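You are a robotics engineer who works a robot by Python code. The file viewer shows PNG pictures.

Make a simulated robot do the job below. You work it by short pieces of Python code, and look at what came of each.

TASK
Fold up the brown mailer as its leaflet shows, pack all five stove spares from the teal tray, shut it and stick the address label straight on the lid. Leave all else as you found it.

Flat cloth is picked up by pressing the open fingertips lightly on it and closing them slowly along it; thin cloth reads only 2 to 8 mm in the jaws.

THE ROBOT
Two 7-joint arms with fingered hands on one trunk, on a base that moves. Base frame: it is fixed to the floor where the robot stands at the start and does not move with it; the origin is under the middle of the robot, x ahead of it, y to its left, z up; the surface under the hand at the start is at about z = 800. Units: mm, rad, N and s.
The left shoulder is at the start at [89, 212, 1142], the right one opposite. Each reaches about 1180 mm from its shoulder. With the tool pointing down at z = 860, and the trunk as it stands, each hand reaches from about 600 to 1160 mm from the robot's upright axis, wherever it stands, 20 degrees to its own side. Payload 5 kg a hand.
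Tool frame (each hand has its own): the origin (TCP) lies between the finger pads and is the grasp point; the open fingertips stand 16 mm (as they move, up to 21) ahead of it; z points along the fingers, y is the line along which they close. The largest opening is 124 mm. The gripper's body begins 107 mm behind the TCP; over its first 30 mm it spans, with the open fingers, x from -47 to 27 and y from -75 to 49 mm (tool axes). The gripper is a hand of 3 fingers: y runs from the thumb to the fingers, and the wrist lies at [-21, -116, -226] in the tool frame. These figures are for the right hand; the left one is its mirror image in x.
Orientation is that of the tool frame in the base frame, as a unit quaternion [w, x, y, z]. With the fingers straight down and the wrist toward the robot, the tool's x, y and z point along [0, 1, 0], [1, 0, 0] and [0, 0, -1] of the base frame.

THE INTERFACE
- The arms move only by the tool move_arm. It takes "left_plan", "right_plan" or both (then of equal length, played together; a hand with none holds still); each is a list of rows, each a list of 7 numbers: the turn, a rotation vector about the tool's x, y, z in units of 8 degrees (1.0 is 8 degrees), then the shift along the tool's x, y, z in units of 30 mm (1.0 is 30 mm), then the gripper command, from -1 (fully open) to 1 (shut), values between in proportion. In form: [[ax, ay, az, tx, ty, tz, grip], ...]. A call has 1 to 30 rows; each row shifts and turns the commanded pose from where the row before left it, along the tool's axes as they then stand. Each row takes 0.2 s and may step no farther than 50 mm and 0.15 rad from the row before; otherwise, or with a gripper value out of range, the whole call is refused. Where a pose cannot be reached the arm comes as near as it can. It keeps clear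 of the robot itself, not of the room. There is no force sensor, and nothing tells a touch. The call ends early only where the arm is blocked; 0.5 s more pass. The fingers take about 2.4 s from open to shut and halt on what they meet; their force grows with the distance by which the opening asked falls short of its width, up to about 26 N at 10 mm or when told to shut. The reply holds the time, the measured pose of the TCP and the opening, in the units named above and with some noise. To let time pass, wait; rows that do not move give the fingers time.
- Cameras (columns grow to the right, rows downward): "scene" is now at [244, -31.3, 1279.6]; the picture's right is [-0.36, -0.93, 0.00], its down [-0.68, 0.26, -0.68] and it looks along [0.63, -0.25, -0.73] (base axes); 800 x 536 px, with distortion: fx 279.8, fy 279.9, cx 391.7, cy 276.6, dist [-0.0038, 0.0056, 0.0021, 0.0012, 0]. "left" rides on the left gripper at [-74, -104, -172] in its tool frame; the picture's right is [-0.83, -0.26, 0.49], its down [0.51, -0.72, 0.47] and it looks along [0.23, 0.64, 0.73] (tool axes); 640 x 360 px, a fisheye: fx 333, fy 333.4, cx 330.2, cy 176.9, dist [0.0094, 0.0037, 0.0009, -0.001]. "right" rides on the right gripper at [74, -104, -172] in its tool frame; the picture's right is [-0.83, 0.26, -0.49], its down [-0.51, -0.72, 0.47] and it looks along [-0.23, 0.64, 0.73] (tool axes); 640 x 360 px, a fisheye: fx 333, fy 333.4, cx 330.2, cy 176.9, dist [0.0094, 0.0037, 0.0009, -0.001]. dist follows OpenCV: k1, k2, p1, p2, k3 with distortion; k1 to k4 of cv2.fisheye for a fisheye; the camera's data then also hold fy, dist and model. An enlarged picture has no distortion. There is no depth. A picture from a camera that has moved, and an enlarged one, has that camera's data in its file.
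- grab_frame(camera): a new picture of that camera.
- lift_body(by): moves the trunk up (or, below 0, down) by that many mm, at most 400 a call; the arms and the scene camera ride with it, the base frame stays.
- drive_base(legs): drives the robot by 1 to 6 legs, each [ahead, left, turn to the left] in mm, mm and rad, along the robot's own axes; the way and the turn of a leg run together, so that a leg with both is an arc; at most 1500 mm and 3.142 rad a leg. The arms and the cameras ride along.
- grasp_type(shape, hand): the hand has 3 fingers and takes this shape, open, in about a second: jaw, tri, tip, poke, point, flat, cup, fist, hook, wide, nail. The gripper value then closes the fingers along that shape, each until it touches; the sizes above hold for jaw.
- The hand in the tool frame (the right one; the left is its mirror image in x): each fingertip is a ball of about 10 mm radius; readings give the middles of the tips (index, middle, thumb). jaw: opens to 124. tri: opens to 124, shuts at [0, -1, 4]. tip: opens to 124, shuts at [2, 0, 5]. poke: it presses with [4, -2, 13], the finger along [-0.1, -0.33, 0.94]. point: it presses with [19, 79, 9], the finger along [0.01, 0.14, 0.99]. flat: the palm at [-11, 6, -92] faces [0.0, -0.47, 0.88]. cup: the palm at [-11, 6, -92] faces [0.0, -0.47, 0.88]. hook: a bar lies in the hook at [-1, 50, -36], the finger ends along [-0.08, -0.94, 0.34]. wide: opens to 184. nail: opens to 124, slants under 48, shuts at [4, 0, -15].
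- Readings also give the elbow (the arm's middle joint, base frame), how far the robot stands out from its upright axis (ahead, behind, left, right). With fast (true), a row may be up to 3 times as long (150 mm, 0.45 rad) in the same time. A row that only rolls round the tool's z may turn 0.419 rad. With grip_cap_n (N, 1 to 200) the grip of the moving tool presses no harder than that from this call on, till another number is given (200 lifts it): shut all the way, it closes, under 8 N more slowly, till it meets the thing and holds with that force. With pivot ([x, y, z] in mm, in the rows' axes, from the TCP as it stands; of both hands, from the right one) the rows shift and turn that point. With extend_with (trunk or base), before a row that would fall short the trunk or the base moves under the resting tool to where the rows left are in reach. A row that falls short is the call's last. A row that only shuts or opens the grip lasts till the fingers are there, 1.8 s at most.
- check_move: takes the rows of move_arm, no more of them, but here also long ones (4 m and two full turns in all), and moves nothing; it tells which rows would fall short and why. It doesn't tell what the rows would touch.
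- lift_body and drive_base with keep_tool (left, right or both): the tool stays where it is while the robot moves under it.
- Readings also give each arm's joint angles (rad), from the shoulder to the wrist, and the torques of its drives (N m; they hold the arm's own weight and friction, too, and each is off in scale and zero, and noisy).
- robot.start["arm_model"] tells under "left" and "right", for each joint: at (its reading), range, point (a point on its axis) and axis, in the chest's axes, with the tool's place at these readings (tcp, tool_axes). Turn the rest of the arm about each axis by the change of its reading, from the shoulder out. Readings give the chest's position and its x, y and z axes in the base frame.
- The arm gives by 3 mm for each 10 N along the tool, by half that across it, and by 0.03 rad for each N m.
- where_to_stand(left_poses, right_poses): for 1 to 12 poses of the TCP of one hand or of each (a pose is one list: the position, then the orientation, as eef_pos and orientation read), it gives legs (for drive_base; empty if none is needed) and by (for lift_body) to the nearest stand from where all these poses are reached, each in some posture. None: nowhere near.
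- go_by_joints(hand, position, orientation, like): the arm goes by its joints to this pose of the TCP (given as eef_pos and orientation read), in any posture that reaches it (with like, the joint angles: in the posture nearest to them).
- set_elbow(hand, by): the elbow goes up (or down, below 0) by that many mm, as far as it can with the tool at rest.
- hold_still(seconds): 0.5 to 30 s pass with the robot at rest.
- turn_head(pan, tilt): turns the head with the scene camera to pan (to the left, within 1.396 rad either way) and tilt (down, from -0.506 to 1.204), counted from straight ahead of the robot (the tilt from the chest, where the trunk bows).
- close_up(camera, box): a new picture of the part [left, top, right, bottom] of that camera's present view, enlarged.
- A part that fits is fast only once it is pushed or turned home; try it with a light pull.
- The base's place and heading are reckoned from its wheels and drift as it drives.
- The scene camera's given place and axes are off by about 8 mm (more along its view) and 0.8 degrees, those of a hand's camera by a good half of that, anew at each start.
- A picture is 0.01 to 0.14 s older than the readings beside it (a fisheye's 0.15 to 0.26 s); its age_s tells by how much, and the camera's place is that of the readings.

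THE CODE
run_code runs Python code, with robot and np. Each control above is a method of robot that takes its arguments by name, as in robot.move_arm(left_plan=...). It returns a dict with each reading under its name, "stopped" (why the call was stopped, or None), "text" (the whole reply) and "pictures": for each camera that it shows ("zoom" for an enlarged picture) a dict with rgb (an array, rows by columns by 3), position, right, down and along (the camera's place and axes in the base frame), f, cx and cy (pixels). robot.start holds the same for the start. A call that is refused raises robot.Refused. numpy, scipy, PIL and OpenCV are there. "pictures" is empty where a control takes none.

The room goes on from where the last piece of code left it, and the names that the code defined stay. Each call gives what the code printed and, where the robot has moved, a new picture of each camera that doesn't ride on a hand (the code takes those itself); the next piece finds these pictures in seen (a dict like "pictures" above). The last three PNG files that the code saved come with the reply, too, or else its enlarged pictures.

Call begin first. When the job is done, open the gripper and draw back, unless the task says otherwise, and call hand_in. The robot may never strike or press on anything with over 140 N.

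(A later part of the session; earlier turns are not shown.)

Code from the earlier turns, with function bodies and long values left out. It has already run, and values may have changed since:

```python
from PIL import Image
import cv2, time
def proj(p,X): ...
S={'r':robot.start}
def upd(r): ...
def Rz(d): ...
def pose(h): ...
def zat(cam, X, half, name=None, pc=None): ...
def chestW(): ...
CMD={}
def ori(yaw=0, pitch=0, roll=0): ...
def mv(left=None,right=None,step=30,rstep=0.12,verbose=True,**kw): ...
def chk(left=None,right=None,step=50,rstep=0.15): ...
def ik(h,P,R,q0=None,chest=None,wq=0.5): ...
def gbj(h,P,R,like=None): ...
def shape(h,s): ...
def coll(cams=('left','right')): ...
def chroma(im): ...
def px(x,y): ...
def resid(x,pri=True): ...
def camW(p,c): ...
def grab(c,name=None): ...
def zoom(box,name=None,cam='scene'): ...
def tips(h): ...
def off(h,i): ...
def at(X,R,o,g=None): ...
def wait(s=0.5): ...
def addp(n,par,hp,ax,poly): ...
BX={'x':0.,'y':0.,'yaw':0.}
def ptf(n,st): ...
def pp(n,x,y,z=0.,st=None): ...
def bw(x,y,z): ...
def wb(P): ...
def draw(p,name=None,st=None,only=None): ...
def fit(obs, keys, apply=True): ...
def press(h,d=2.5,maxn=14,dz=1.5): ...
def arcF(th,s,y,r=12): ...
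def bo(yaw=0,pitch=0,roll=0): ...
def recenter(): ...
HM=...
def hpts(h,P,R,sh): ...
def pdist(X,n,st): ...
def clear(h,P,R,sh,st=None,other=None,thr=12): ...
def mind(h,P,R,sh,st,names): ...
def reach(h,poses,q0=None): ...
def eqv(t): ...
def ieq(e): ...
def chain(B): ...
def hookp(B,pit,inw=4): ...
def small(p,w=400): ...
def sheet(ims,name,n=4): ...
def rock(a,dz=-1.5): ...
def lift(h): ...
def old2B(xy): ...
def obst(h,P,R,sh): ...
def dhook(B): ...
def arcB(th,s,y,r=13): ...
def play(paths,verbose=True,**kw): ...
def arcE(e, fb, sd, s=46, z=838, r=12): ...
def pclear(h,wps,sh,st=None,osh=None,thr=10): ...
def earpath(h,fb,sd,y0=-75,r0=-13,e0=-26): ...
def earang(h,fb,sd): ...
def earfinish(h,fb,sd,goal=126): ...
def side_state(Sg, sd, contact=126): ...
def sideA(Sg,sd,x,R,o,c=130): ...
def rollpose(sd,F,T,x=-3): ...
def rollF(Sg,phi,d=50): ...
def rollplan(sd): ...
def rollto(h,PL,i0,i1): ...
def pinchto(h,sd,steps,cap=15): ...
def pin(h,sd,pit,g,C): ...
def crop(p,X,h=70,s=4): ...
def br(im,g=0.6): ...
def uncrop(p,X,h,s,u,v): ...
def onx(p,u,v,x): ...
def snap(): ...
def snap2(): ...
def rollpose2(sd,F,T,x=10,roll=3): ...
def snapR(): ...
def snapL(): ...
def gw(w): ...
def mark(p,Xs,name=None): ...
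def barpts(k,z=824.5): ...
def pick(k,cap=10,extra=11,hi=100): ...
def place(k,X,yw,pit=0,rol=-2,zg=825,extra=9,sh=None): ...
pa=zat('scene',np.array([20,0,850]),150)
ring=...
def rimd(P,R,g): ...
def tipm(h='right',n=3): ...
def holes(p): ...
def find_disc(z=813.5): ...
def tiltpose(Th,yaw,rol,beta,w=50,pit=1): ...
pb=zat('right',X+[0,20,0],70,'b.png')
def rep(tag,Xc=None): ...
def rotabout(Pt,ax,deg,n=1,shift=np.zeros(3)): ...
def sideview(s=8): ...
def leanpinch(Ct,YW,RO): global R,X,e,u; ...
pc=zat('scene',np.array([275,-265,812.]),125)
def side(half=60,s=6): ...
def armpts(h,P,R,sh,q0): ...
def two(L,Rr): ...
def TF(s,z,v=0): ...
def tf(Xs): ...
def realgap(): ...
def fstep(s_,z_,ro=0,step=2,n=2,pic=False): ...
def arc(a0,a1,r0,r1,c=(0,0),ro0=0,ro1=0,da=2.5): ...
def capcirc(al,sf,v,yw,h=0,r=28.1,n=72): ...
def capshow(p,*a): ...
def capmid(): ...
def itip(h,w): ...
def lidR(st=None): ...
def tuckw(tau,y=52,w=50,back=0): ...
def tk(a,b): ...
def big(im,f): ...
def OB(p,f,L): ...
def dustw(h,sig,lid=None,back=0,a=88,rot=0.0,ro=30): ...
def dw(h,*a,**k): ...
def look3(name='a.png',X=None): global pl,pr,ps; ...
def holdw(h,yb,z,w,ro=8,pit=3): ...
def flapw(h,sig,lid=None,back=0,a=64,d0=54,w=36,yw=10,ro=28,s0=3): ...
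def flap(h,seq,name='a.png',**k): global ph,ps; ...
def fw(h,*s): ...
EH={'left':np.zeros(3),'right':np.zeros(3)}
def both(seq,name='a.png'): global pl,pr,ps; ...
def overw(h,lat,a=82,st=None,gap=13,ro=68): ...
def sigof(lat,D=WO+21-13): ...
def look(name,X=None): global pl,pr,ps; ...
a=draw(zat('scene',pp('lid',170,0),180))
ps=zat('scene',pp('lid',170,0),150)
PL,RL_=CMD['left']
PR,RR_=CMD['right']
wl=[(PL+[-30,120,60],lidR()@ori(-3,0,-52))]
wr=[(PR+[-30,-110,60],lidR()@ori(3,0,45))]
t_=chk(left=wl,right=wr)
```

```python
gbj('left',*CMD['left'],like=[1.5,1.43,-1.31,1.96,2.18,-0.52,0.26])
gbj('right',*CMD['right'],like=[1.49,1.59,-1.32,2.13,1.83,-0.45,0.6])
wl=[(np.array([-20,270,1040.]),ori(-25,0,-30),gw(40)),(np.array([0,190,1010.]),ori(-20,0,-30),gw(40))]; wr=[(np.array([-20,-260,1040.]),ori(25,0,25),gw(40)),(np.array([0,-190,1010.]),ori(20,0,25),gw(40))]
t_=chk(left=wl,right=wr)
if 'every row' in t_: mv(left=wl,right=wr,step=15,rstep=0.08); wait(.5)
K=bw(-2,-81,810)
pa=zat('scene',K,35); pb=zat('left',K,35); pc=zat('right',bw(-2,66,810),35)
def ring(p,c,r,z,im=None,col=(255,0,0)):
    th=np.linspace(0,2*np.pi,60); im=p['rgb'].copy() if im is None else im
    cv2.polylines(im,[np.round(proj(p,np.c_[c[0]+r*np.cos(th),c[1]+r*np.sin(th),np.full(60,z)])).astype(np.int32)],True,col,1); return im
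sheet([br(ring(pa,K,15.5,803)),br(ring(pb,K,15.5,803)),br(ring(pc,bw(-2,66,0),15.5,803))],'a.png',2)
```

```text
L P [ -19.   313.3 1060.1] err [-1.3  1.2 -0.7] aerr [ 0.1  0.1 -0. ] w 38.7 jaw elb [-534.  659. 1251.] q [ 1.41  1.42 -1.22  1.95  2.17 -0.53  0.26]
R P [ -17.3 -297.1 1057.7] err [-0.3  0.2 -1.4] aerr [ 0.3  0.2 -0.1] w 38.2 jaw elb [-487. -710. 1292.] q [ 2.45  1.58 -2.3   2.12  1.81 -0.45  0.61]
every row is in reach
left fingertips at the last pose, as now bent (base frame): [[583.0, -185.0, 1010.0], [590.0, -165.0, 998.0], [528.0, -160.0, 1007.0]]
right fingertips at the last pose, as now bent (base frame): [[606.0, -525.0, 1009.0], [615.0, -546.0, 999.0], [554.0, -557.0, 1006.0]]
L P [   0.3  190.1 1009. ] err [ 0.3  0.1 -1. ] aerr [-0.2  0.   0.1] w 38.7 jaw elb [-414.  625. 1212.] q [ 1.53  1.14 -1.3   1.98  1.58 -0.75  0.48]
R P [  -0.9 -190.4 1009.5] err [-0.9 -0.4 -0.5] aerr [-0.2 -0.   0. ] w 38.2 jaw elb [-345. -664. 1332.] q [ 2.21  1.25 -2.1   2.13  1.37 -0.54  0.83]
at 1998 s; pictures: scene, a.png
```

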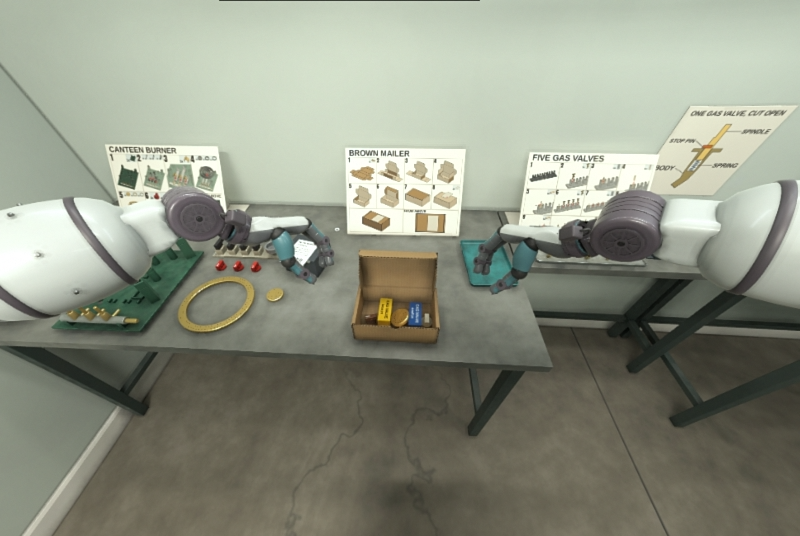

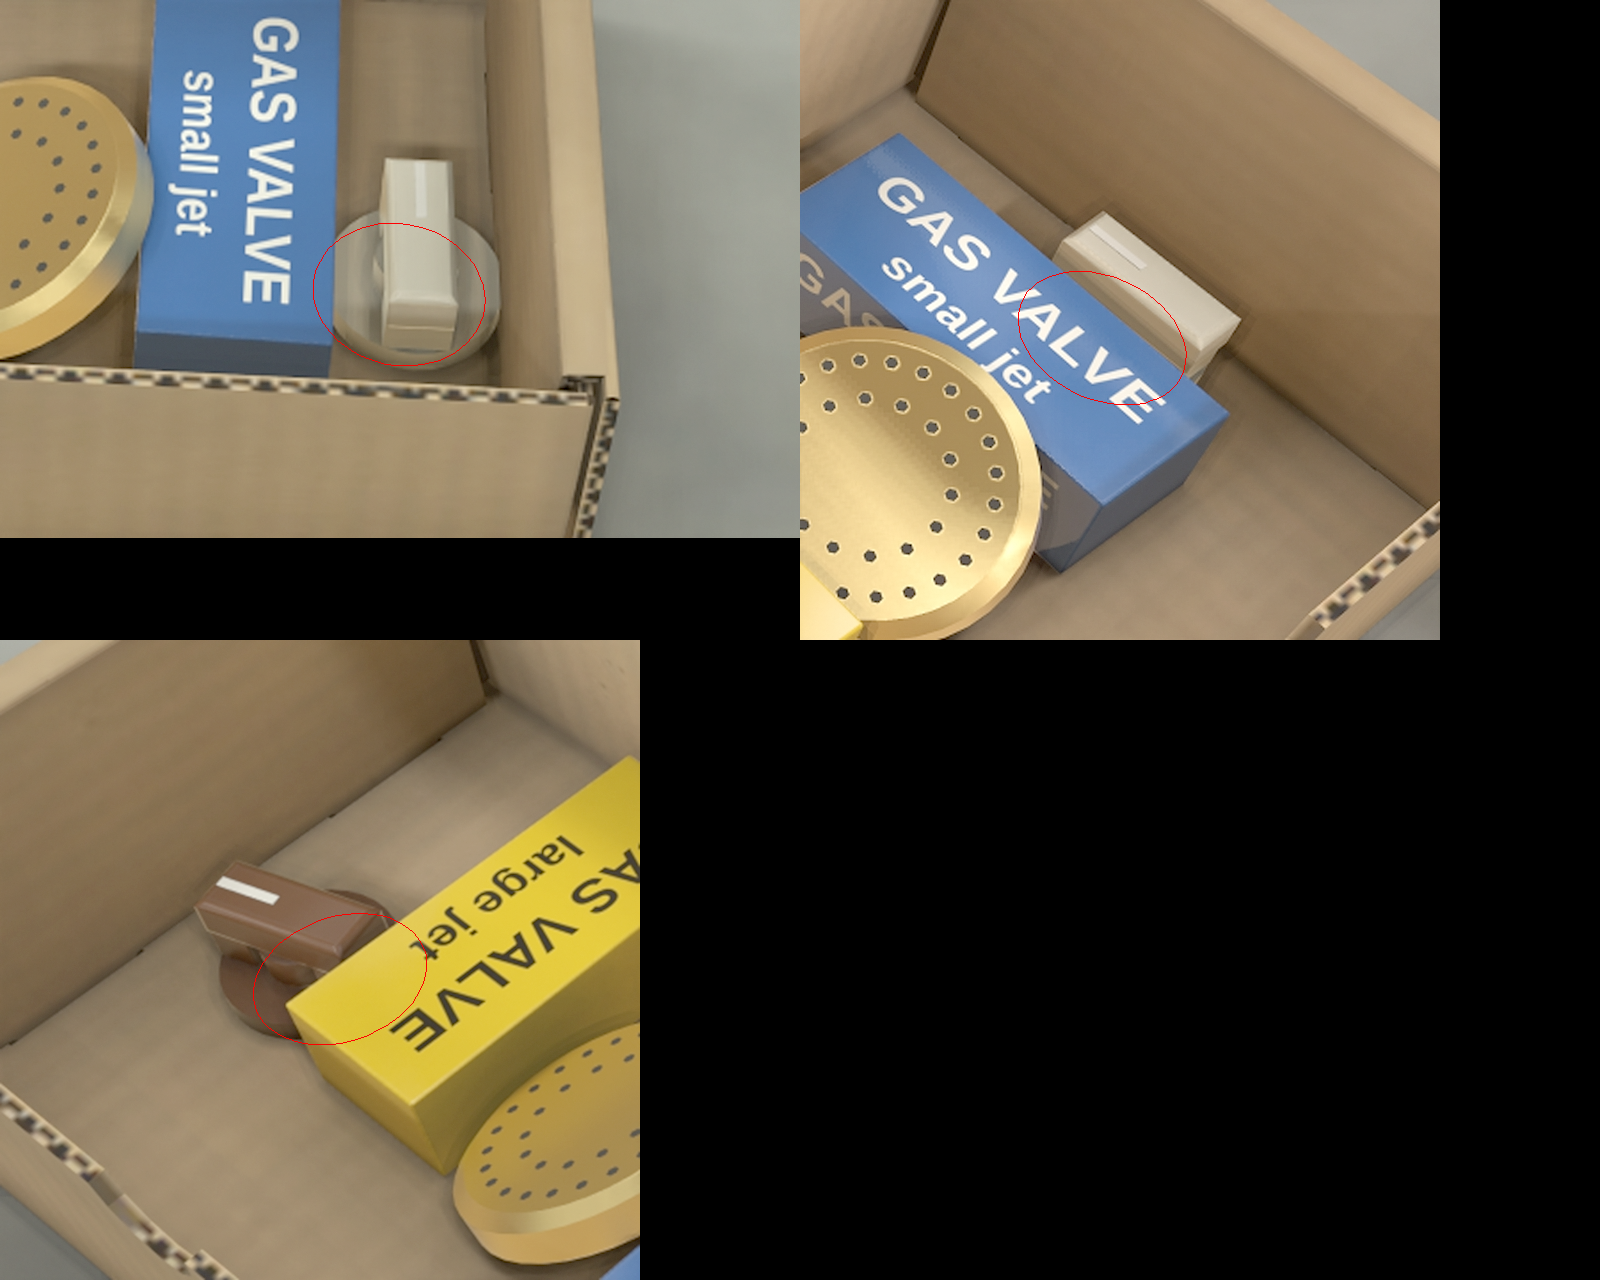

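```python
r=upd(robot.set_elbow(hand='right',by=-90)); print(r['stopped'],r['right_joint angles'])
RN2=Rz(BX['yaw'])@ori(-8,35,0); oM=np.array([-16.,20,5])
def nudw(lat,d,a=78): return at(pp('lid',136+a,-lat,d),RN2,oM,gw(20))
wr=[(np.array([-70,-160,975.]),ori(10,20,10),gw(20)),nudw(72,100),nudw(72,51),nudw(87,51)]
t_=chk(right=wr); m=pclear('right',wr[:3],gw(20),osh=0.3,thr=25); st=dict(BX); st['Dr']=89.5; print(clear('right',wr[3][0],wr[3][1],gw(20),st,thr=15)); reach('right',wr,S['r']['right_joint angles'])
```

```text
None [1.55, 1.283, -1.339, 2.135, 1.33, -0.747, 0.756]
every row is in reach
right fingertips at the last pose, as now bent (base frame): [[620.0, -405.0, 954.0], [619.0, -430.0, 954.0], [570.0, -411.0, 920.0]]
T/m0:0@[ 18. -42. 941.] | Dr/m1:8@[ 18. -42. 941.] | table/t2:118@[-31. -42. 942.] | other:t2/cam:159@[ 18. -42. 941.]
Dr/m1:-1 Dr/m2:-1 T/m0:2 T/m1:5 T/i0:11 table/t2:118
[ -70. -160.  975.] e 9.9 [ 1.76  1.24 -1.87  2.49  0.11 -1.05  1.73] elb [-342. -659. 1253.] wr [-234. -245. 1138.]
[-31. -42. 942.] e 0.0 [ 1.25  0.67 -1.52  2.32 -0.35 -1.83  1.57] elb [-232. -478. 1046.] wr [-256.  -36. 1060.]
[ 18. -42. 941.] e 0.0 [ 1.29  0.67 -1.49  2.23 -0.29 -1.73  1.57] elb [-222. -478. 1060.] wr [-207.  -35. 1060.]
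[ 19. -57. 941.] e 0.0 [ 1.28  0.71 -1.47  2.25 -0.29 -1.71  1.57] elb [-231. -492. 1062.] wr [-206.  -50. 1060.]
at 2000 s; pictures: scene
```

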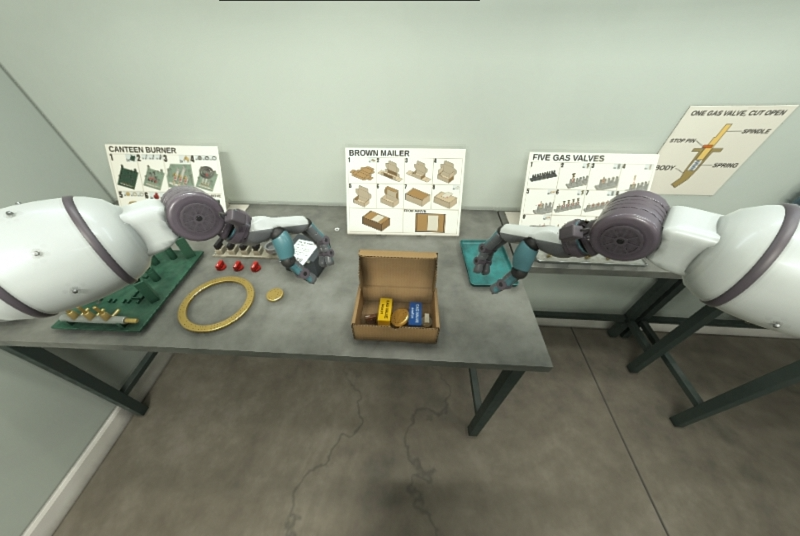

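```python
RN2=Rz(BX['yaw'])@ori(-8,38,-6)
def nudw(lat,d,a=58): return at(pp('lid',136+a,-lat,d),RN2,oM,gw(20))
wr=[(np.array([-35,-150,950.]),ori(15,12,10),gw(20)),nudw(76,100),nudw(76,50),nudw(87.5,50)]
t_=chk(right=wr); m=pclear('right',wr[:3],gw(20),osh=0.3,thr=25); st=dict(BX); st['Dr']=89.5; print(clear('right',wr[3][0],wr[3][1],gw(20),st,thr=15))
if 'every row' in t_ and m>2.5:
    mv(right=wr[:2],step=15,rstep=0.08,verbose=False); mv(right=wr[2],step=8,verbose=False); wait(.5)
    R_,t0=ptf('lid',BX); t=tipm(); c=(t[1]-t0)@R_-[136,0,0]; print(c.round(1))
    dl=-76-c[1]; mv(right=nudw(87.0-dl,50),step=1.5,verbose=False); t=tipm(n=2); print(((t[1]-t0)@R_-[136,0,0]).round(1))
    mv(right=nudw(76,50),step=4,verbose=False); mv(right=nudw(76,110),step=10,verbose=False); mv(right=wr[0],step=15,rstep=0.08,verbose=False); wait(.5)
    BX['Dr']=90; ps=zat('scene',pp('lid',170,0),150); Image.fromarray(big(draw(ps),1.75)).save('b.png')
    Image.fromarray(draw(zat('right',pp('Dr',185,-125),70))).save('c.png')
```

```text
every row is in reach
right fingertips at the last pose, as now bent (base frame): [[621.0, -405.0, 932.0], [620.0, -429.0, 934.0], [573.0, -415.0, 897.0]]
Dr/m1:7@[ 20. -47. 919.] | T/m0:15@[ 20. -47. 919.] | F/t2:24@[-30. -47. 919.] | table/t2:94@[-18. -47. 919.] | other:t2/cam:160@[ 20. -47. 919.]
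Dr/m1:1 Dr/m2:1 Dr/m0:7 table/t2:94
[ 58.  -77.1  50.4]
[ 57.9 -85.1  50.3]
at 2016 s; pictures: scene, b.png, c.png
```

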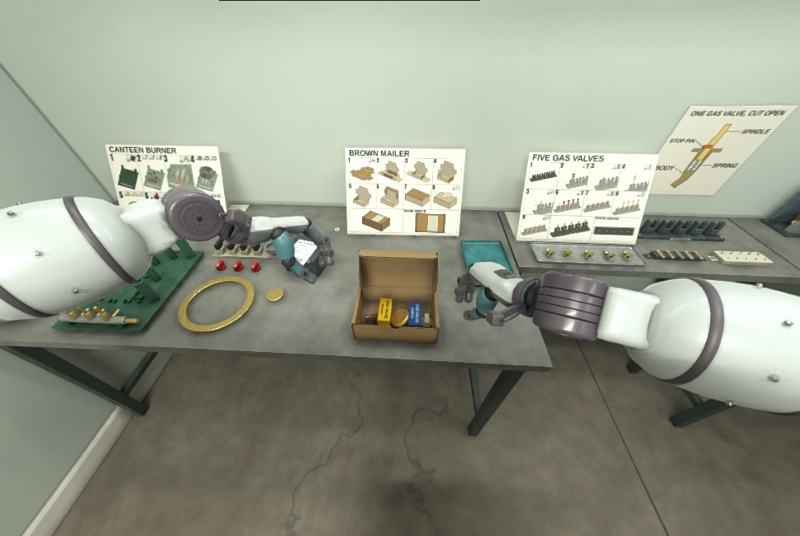

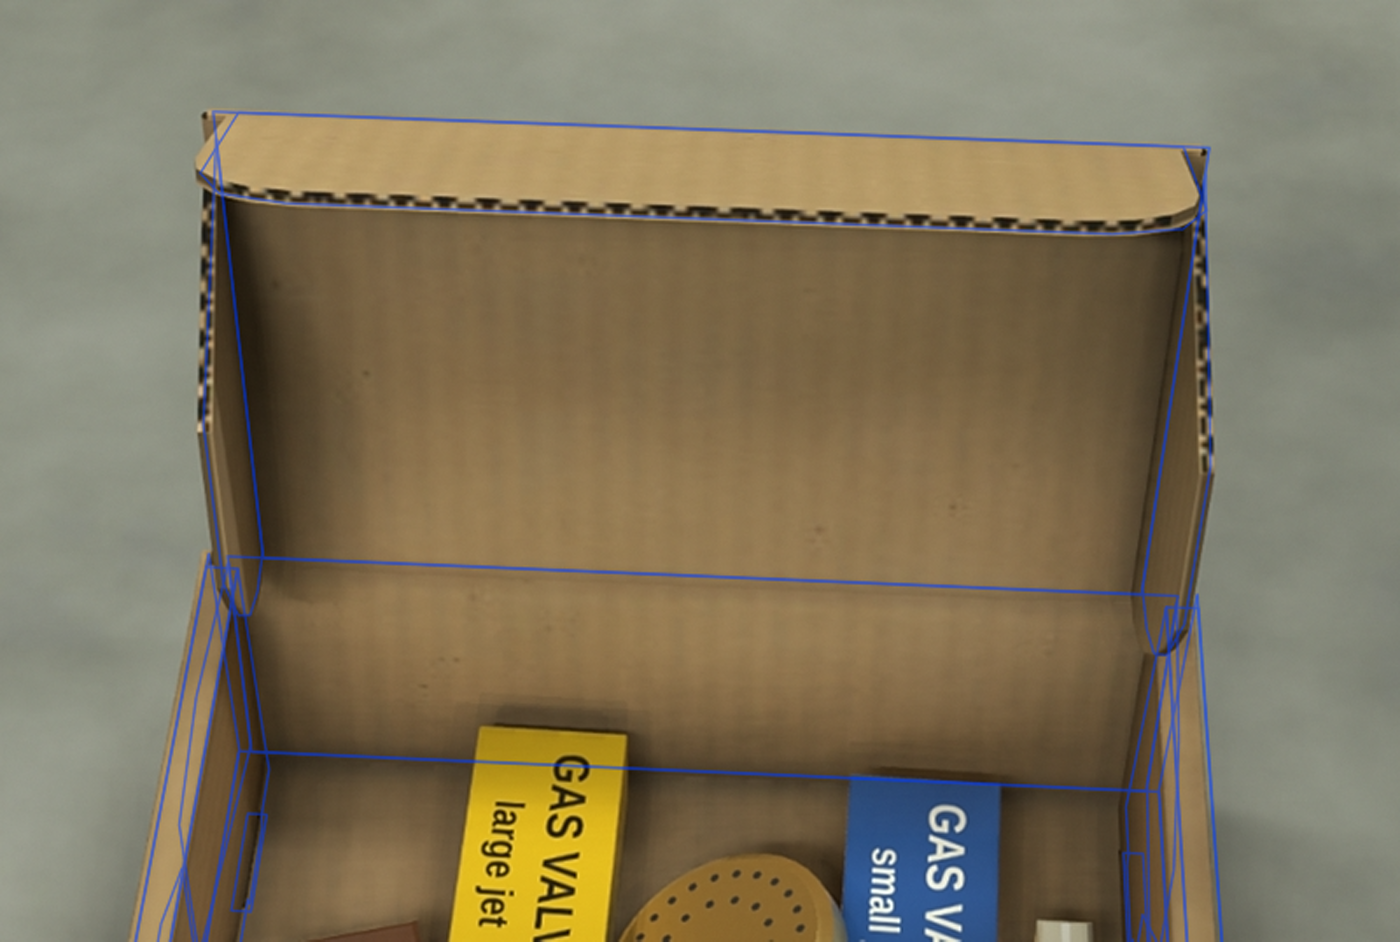

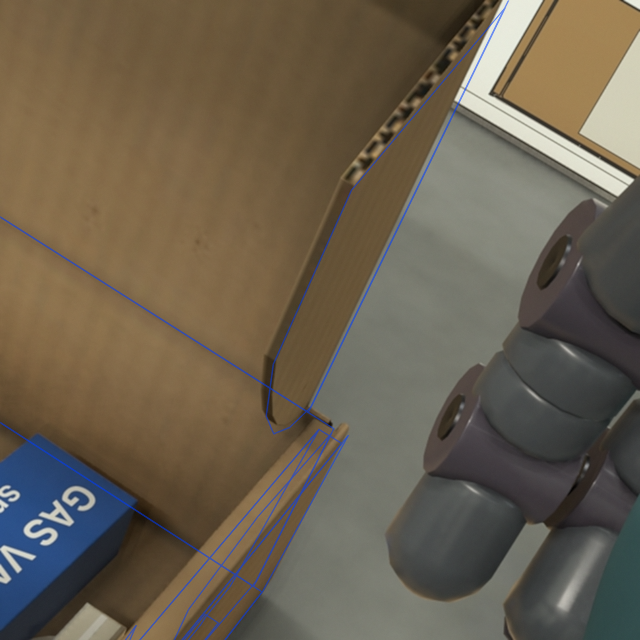

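```python
mv(left=(np.array([0,290,1000.]),ori(0,0,-45),None),step=20,rstep=0.08)
shape('left','wide')
for g in (-1,-0.75,-0.55,-0.45):
    mv(left=(None,None,g),verbose=False); wait(.6); print(g,S['r']['left_gripper_width'],S['r']['left_fingertips'])
    if g==-0.55: Image.fromarray(zat('scene',pose('left')[0]+[0,30,30],150)['rgb']).save('a.png')
print(HM.keys())
```

```text
L P [ -0.1 289.2 999.1] err [-0.1 -0.8 -0.9] aerr [-0.2 -0.1 -0.1] w 38.7 jaw elb [-507.  653. 1230.] q [ 1.36  1.34 -1.25  1.95  1.79 -0.47  0.51]
left wide [[-7.7, 99.2, -17.1], [15.2, 99.1, -16.2], [2.7, -100.5, -17.1]] 175.6 None
-1 183.8 [[-7.7, 101.5, -18.6], [15.1, 101.1, -17.9], [0.0, -102.6, -20.0]]
-0.75 161.0 [[-8.6, 88.7, -7.5], [14.7, 90.6, -7.1], [-0.3, -90.2, -9.4]]
-0.55 142.6 [[-8.5, 80.1, -1.8], [15.6, 81.0, -1.0], [-0.8, -81.3, -2.9]]
-0.45 132.6 [[-8.9, 76.3, 2.8], [16.7, 76.3, 2.1], [-0.3, -77.4, 0.3]]
dict_keys(['shut', 'open', 'nail', 'tip', 'nail10'])
at 2026 s; pictures: scene, a.png
```

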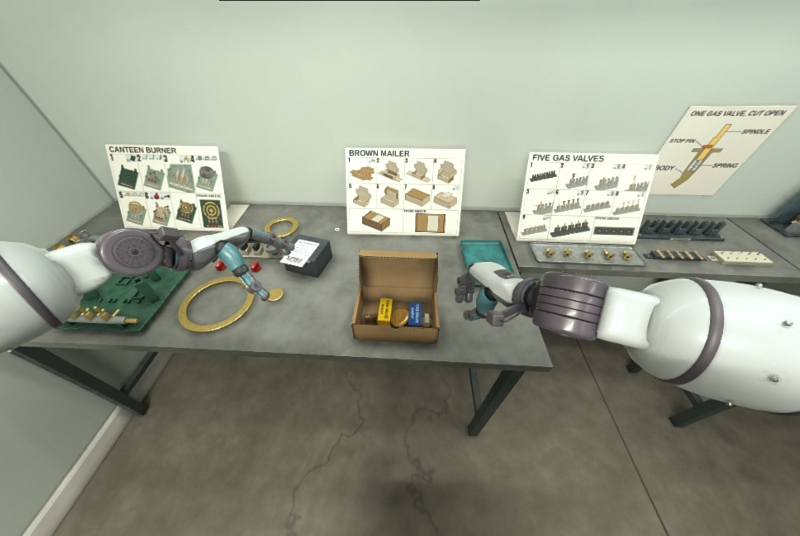

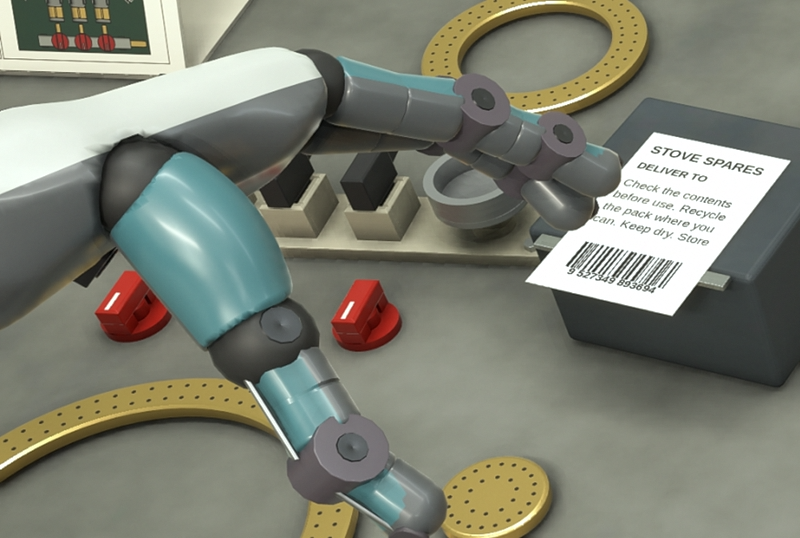

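```python
HM['wide']={'i':[(22,36,-95),(14,66,-45),(10,80,-21),(8.5,92,-9)],'m':[(-18,45,-105),(-17,68,-48),(-16,82,-22),(-15,93,-9)],'t':[(5,-37,-120),(3,-64,-62),(1,-82,-30),(0,-93,-11)]}
RW=Rz(BX['yaw'])@ori(0,0,-50); CW=at(bw(0.5,98,838),RW,[0,0,-1],-0.8)
wl=[(np.array([10,230,930.]),RW,-0.8),(CW[0]-RW[:,2]*55,RW,-0.8),CW]
t_=chk(left=wl); m=pclear('left',wl,'wide',osh=0.5,thr=14); reach('left',wl,S['r']['left_joint angles'])
if 'every row' in t_ and m>2:
    mv(left=wl[:2],step=15,verbose=False); wait(.5); eL=pose('left')[0]-CMD['left'][0]; print(eL.round(1))
    mv(left=(CW[0]-eL,RW,-0.8),step=7,verbose=False); wait(.5); print(np.array([wb(t) for t in tips('left')]).round(1).tolist())
    mv(left=(None,None,1.0),verbose=False,grip_cap_n=8); wait(1); print(S['r']['left_gripper_width'],np.array([wb(t) for t in tips('left')]).round(1).tolist())
    sheet([draw(zat('left',bw(0,100,845),110)),draw(zat('scene',bw(0,40,880),200))],'a.png',2)
```

```text
every row is in reach
left fingertips at the last pose, as now bent (base frame): [[656.0, -248.0, 843.0], [655.0, -232.0, 824.0], [503.0, -253.0, 837.0]]
Sl/i1:-6@[ 16. 109. 837.] | Ul/i1:-3@[ 16. 109. 837.] | B/i1:-3@[ 16. 109. 837.] | eBl/i1:-3@[ 16. 109. 837.] | Il/i1:2@[ 16. 109. 837.] | Dl/i1:5@[ 16. 109. 837.] | lid/i1:5@[ 16. 109. 837.] | F/t1:6@[ 16. 109. 837.] | eFl/t1:6@[ 16. 109. 837.] | table/m2:21@[ 16. 109. 837.] | label/m2:59@[ 10. 230. 930.] | other:i2/t2:260@[ 16. 109. 837.]
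[ 10. 230. 930.] e 0.0 [ 1.29  1.22 -1.32  1.92  1.67 -0.3   0.61] elb [-470.  637. 1187.] wr [-109.  415. 1059.]
[ 16. 151. 873.] e 0.0 [ 1.07  1.05 -1.15  1.9   1.19 -0.34  0.97] elb [-444.  599. 1105.] wr [-103.  336. 1001.]
[ 16. 109. 837.] e 0.0 [ 0.94  0.93 -1.04  1.87  1.03 -0.4   1.02] elb [-441.  567. 1049.] wr [-102.  294.  966.]
at 2026 s; pictures: scene
```

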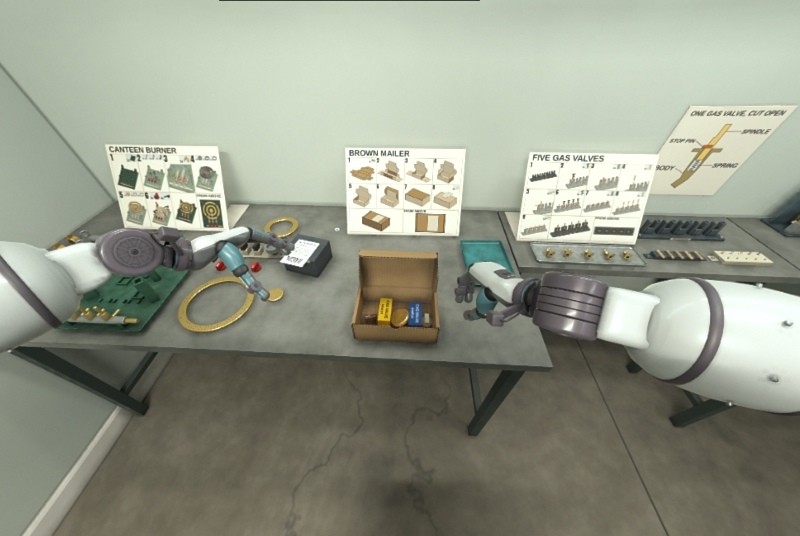

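```python
mv(left=(None,None,-0.3),verbose=False); shape('left','jaw'); mv(left=(np.array([20,260,1010.]),ori(-35,0,-25),gw(60)),step=20,rstep=0.08,verbose=False)
WL=88
def lidw(lam,w=WL,back=0,pit=None,yb=10,a=None):
    st=dict(BX); st['lid']=lam; psi=np.radians(max(0,57-1.2*lam))
    aa=129+11*np.sin(psi)-max(0,lam-47)*1.3 if a is None else a
    C=pp('lid',136+aa+back*np.sin(psi),yb,-(11+back)*np.cos(psi),st)
    return at(C,Rz(BX['yaw'])@ori(0,-3+lam*0.22 if pit is None else pit,0),itip('right',w),gw(w)),st
for lam in (0,15,30,45,55):
    w_,st=lidw(lam); q,er=ik('right',w_[0],w_[1]); print(lam,w_[0].round(),round(er,1),q.round(2),clear('right',w_[0],w_[1],gw(WL),st,thr=16))
w0=lidw(0,back=10)[0]
wr=[(np.array([-15,-170,1010.]),ori(18,5,10),gw(50)),(np.array([20,-150,1075.]),ori(15,0,5),gw(WL)),(w0[0]+[0,-10,50],w0[1],gw(WL)),w0]
t_=chk(right=wr+[lidw(l)[0] for l in (0,20,40,55)]); m=pclear('right',wr,gw(WL),osh=0.0,thr=25)
if 'every row' in t_ and m>3:
    mv(right=wr,step=15,rstep=0.08,verbose=False); wait(.5); EH['right']=(lambda t:(t[0]+t[1])/2)(tipm())-(w0[0]+w0[1]@(itip('right',WL)-[12.2,0,0])); print(EH['right'].round(1))
    sheet([draw(zat('left',pp('lid',255,20),90)),draw(zat('right',pp('lid',266,20),70))],'a.png',2)
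```

```text
left jaw [[-9.0, 70.9, 4.6], [16.3, 70.4, 4.9], [1.6, -72.6, 2.0]] 116.9 None
0 [  38.   14. 1016.] 0.0 [ 1.65  0.6  -1.34  2.04  0.78 -1.64  1.39] T/m2:-2 lid/m2:-2 T/i2:-1 lid/i2:-1 T/i1:7 lid/i1:8 table/m2:198
15 [   5.   13. 1009.] 0.0 [ 1.61  0.61 -1.35  2.14  0.69 -1.69  1.46] T/m2:-2 lid/m2:-2 T/i2:-1 lid/i2:-1 T/i1:7 lid/i1:7 table/m2:194
30 [-26.  13. 992.] 0.0 [ 1.55  0.61 -1.37  2.23  0.58 -1.73  1.51] T/m2:-2 lid/m2:-2 T/i2:-1 lid/i2:-1 T/i1:7 lid/i1:7 table/t2:176
45 [-53.  12. 968.] 0.0 [ 1.48  0.61 -1.4   2.3   0.43 -1.77  1.54] T/i2:-1 T/m2:-1 lid/i2:-1 lid/m2:-1 T/i1:6 lid/i1:6 table/t2:149
55 [-60.  12. 944.] 0.0 [ 1.41  0.61 -1.42  2.3   0.32 -1.77  1.54] lid/i2:-1 lid/m2:-1 T/i2:3 T/m2:3 T/i1:4 lid/i1:4 table/t2:122
every row is in reach
right fingertips at the last pose, as now bent (base frame): [[530.0, -338.0, 943.0], [532.0, -362.0, 943.0], [490.0, -350.0, 938.0]]
T/m2:8@[  43.   14. 1025.] | lid/m2:8@[  43.   14. 1025.] | table/t2:139@[ -31. -154.  962.] | other:i1/i0:182@[  43.   14. 1025.]
[-1.6 -1.5 -2.3]
at 2038 s; pictures: scene, a.png
```

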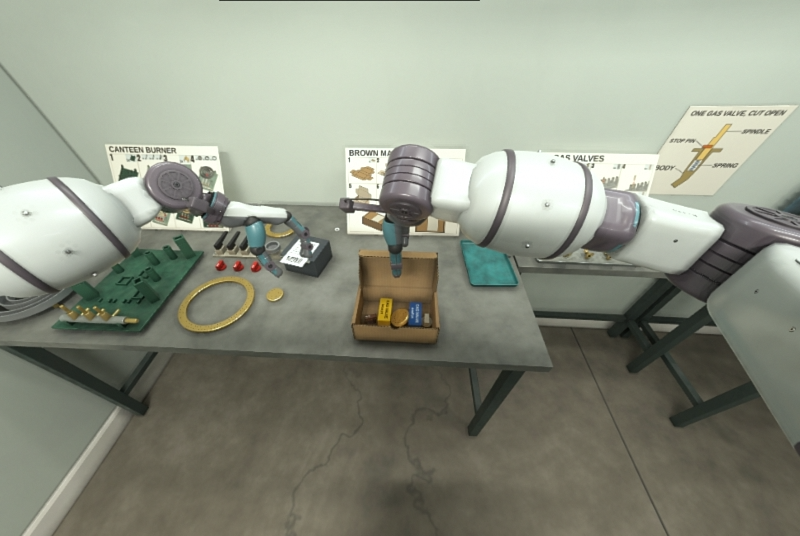

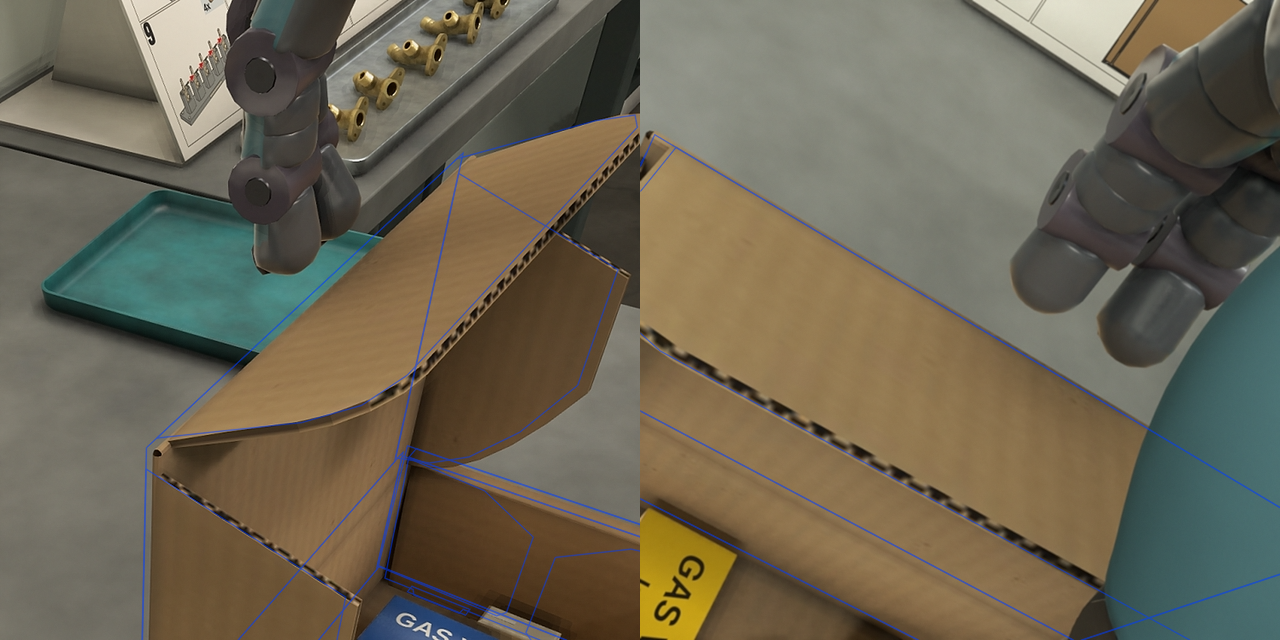

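```python
EH['right'][2]=-1.0
ims=[]
def lidgo(seq):
    ws=[]
    for s in seq:
        w_=lidw(*s[:1],**(s[1] if len(s)>1 else {}))[0]; ws.append((w_[0]-EH['right'],w_[1],w_[2]))
    mv(right=ws,step=1000,verbose=False); wait(.5); BX['lid']=seq[-1][0]
    print(seq[-1],tips('right').round(1).tolist(),(pose('right')[0]-CMD['right'][0]).round(1))
    ims.append(draw(zat('left',bw(10,30,920),130))); ims.append(draw(zat('scene',bw(0,0,890),190)))
lidgo([(0,dict(back=6)),(0,dict(back=3)),(0,)]+[(l,) for l in np.arange(1.5,15.1,1.5)])
sheet(ims,'a.png',2)
```

```text
(np.float64(15.0),) [[60.4, 23.6, 1004.8], [61.1, -0.8, 1004.8], [-48.0, 12.5, 1006.7]] [ 0.8 -1.2  0.2]
at 2042 s; pictures: scene, a.png
```

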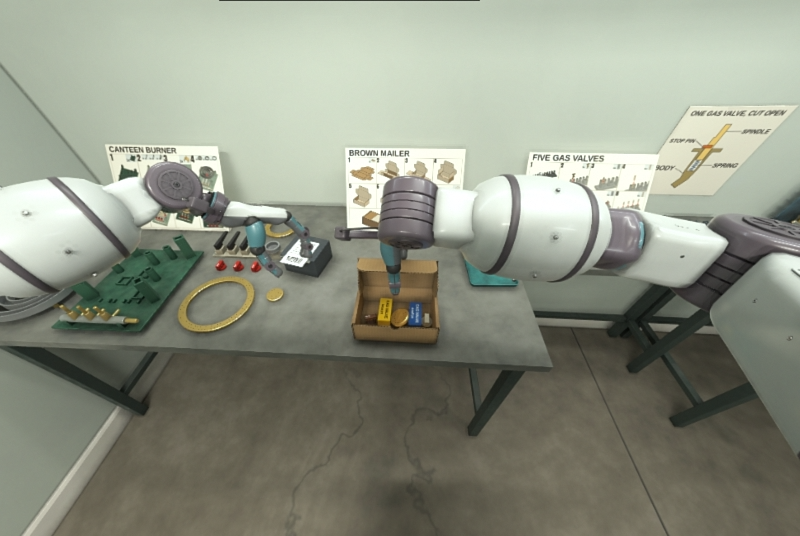

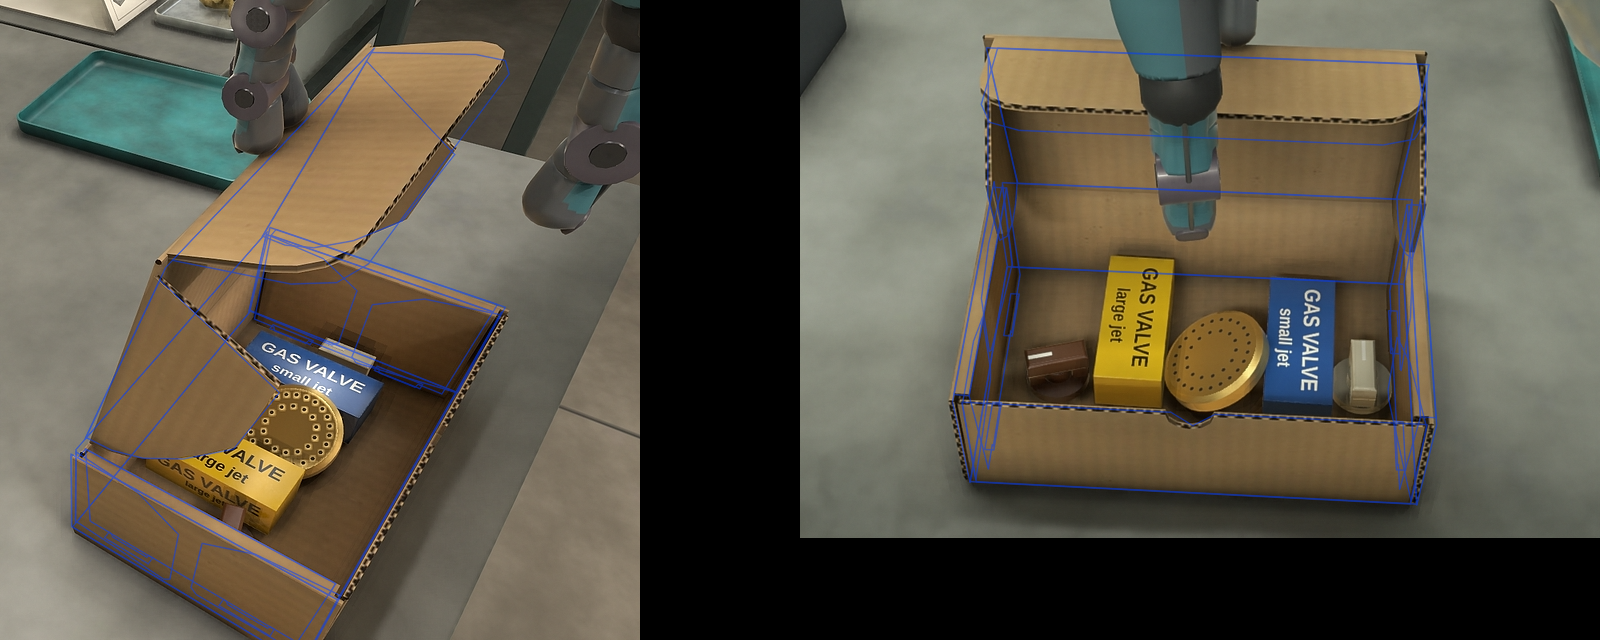

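```python
ims=[]
lidgo([(l,) for l in np.arange(16.5,31.6,1.5)])
sheet(ims,'a.png',2)
```

```text
(np.float64(31.5),) [[26.5, 23.2, 989.0], [27.0, 0.5, 989.9], [-82.3, 14.1, 984.5]] [-0.2  0.8 -0.4]
at 2045 s; pictures: scene, a.png
```

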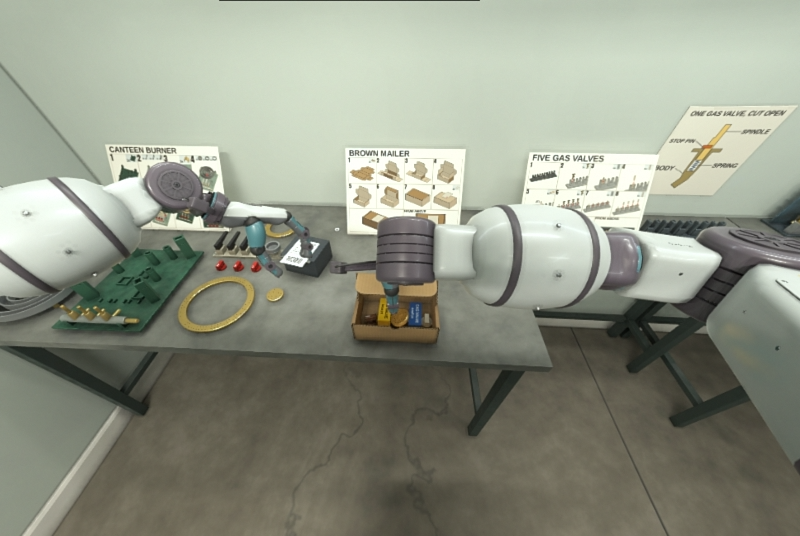

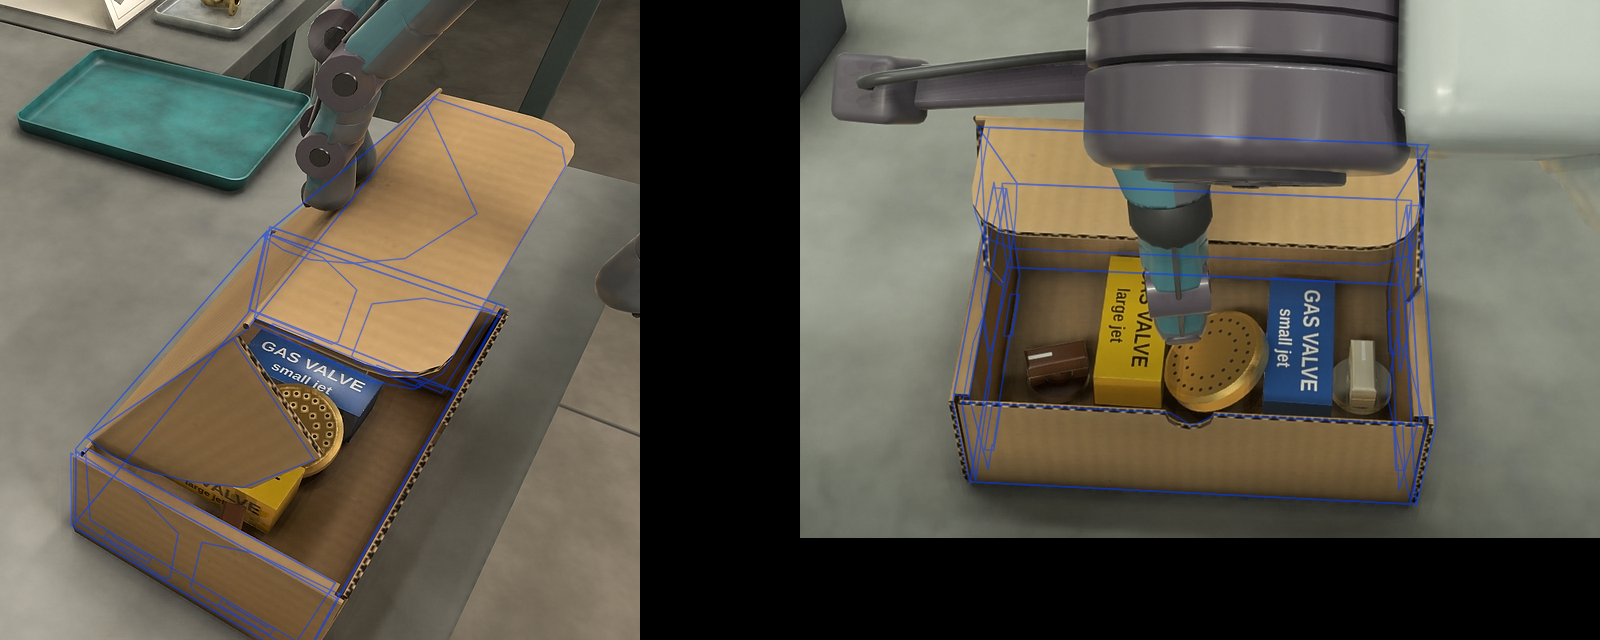

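```python
ims=[]
lidgo([(l,) for l in np.arange(33,55.6,1.5)])
ims.append(draw(zat('right',bw(-40,0,900),110))); sheet(ims,'a.png',2)
```

```text
(np.float64(55.5),) [[-2.0, 24.5, 947.7], [-1.3, -0.5, 948.9], [-109.7, 12.9, 933.4]] [2.3 0.1 1. ]
at 2049 s; pictures: scene, a.png
```

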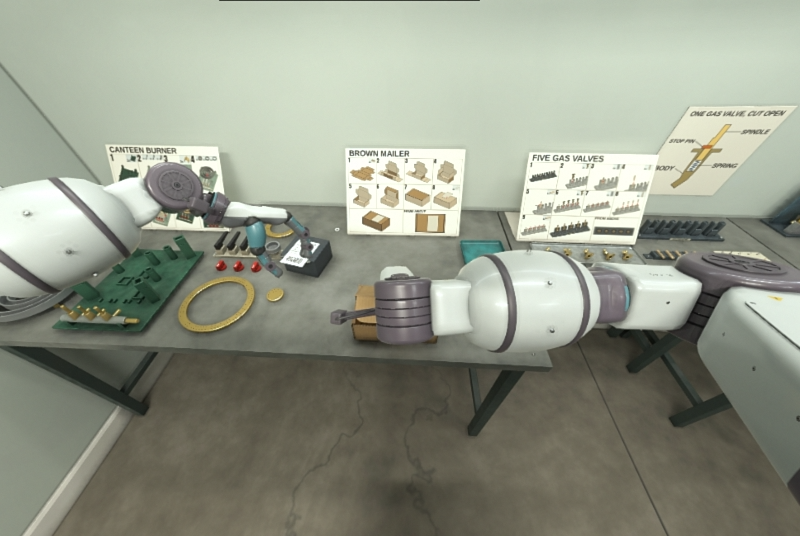

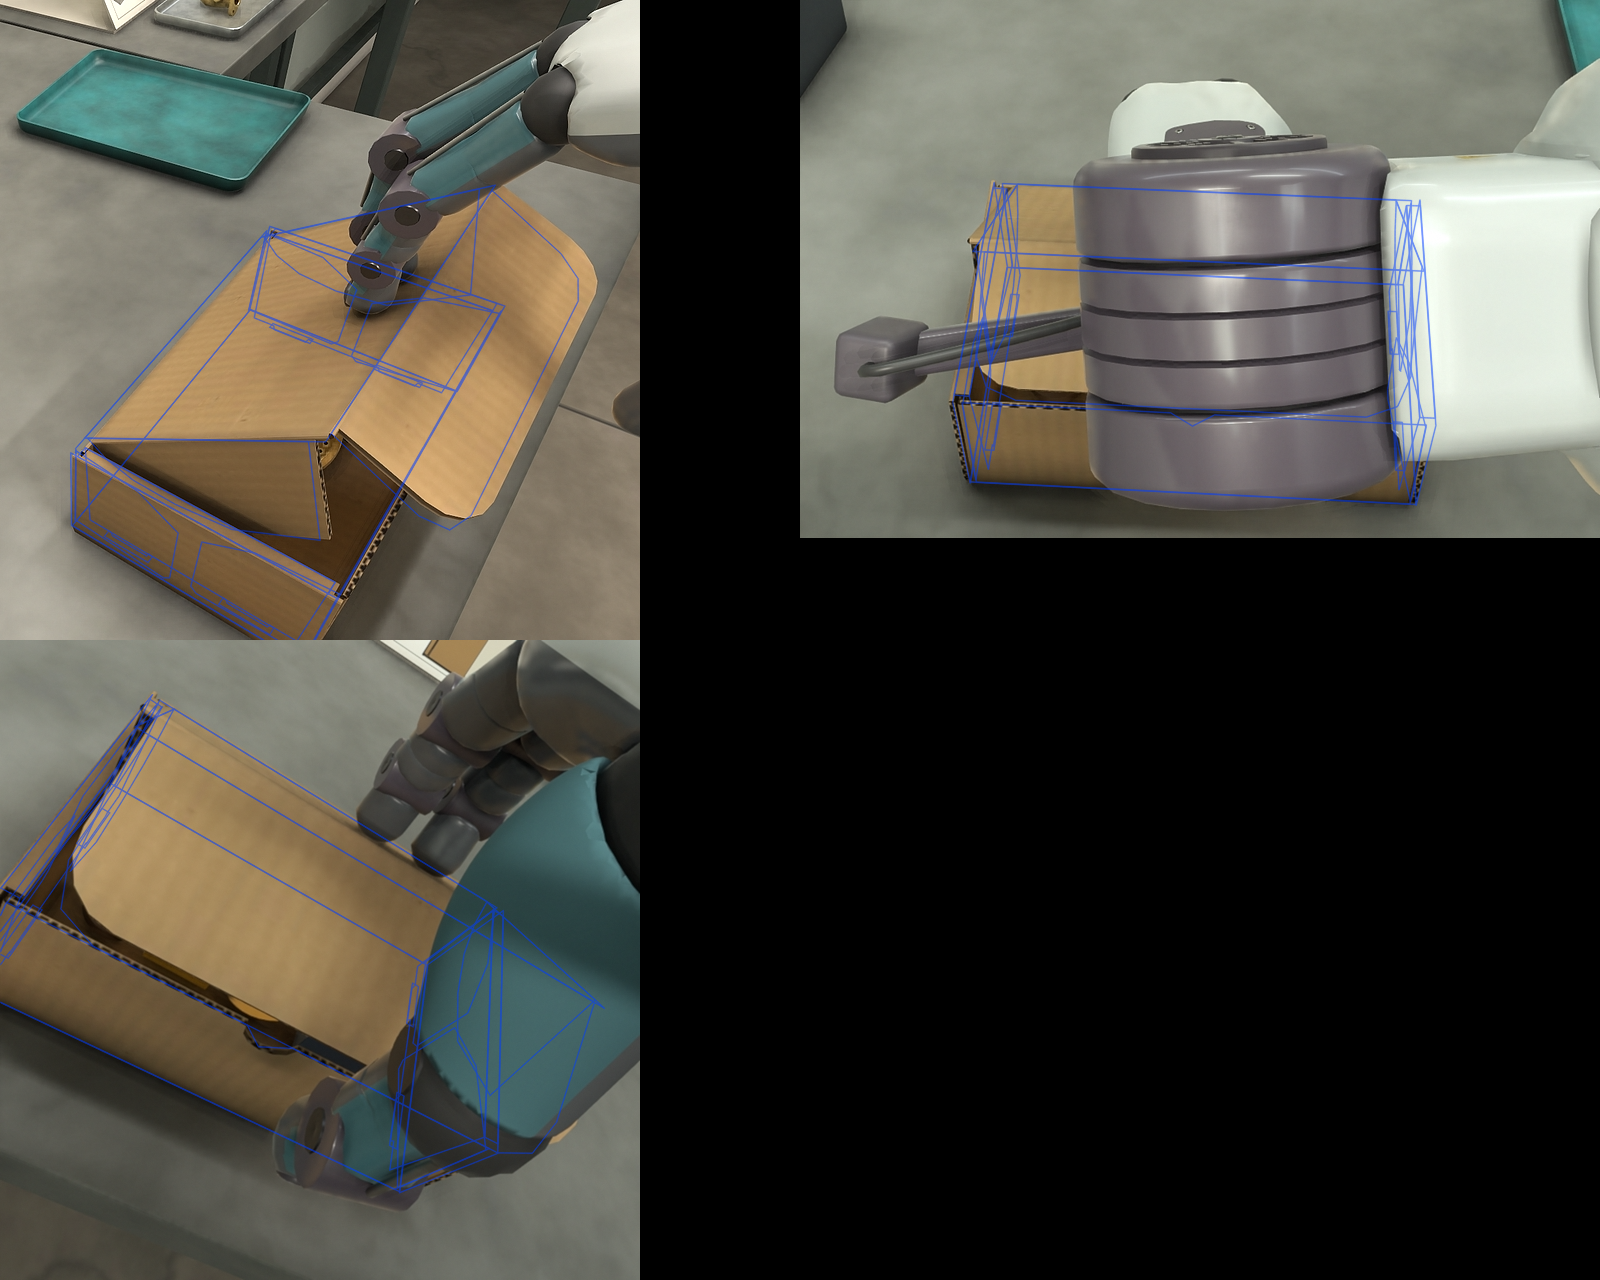

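```python
BX['lid']=55; BX['T']=60
RS=Rz(BX['yaw'])@ori(-86,-2,-20); WS=64
def stopw(gap,z=840,yb=5): return at(bw(69+9.5+gap,yb-42,z),RS,itip('left',WS),gw(WS))
wl=[(np.array([110,215,1000.]),ori(-60,0,-20),gw(WS)),stopw(22,930,40),stopw(12,870),stopw(8),stopw(1.0)]
t_=chk(left=wl); m=pclear('left',wl[:4],gw(WS),osh=gw(WL),thr=25); reach('left',wl,S['r']['left_joint angles']); print(clear('left',wl[4][0],wl[4][1],gw(WS),thr=10))
if 'every row' in t_ and m>3:
    mv(left=wl[:2],step=20,rstep=0.1,verbose=False); mv(left=wl[2:4],step=8,verbose=False); wait(.5)
    t=np.array([wb(x) for x in tipm('left')]); print(t.round(1).tolist())
    dx=min(t[0,0]-9.3,t[2,0]-10.3)-69; print(dx)
    P,R=CMD['left']; mv(left=(P-[dx-0.8,0,0],R),step=2.5,verbose=False); print(np.array([wb(x) for x in tipm('left')]).round(1).tolist())
    sheet([draw(zat('left',bw(20,-20,880),130)),draw(zat('right',bw(-40,0,900),110))],'a.png',2)
```

```text
every row is in reach
left fingertips at the last pose, as now bent (base frame): [[668.0, -372.0, 840.0], [691.0, -369.0, 832.0], [666.0, -291.0, 841.0]]
B/i1:6@[111.  19. 843.] | lid/i1:9@[113.  19. 863.] | table/m2:22@[111.  19. 843.] | other:m1/i1:98@[124.  54. 933.]
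[ 110.  215. 1000.] e 0.0 [ 1.6   0.78 -1.22  1.37  1.95 -1.26 -0.56] elb [-275.  529. 1190.] wr [ 136.  364. 1205.]
[124.  54. 933.] e 0.0 [ 1.61  0.41 -1.3   1.1   1.92 -1.43 -0.86] elb [-177.  380. 1162.] wr [ 213.  170. 1141.]
[115.  19. 873.] e 0.0 [ 1.55  0.35 -1.33  1.07  1.89 -1.35 -0.88] elb [-177.  356. 1132.] wr [ 204.  135. 1081.]
[111.  19. 843.] e 0.0 [ 1.52  0.35 -1.33  1.05  1.88 -1.33 -0.91] elb [-181.  351. 1119.] wr [ 200.  134. 1051.]
[104.  19. 843.] e 0.0 [ 1.52  0.36 -1.34  1.08  1.88 -1.32 -0.89] elb [-184.  358. 1118.] wr [ 193.  134. 1051.]
B/i1:-1 B/i2:-1 lid/i1:2 B/t2:4 B/i0:6 lid/i0:6 B/t1:8 lid/i2:9 lid/t1:9 lid/t2:9 table/m2:22
[[86.7, -35.8, 839.6], [109.0, -37.0, 830.6], [90.8, 47.8, 839.9]]
8.405801857673083
[[77.7, -34.3, 838.3], [99.9, -35.5, 829.3], [81.7, 49.3, 838.6]]
at 2061 s; pictures: scene, a.png
```

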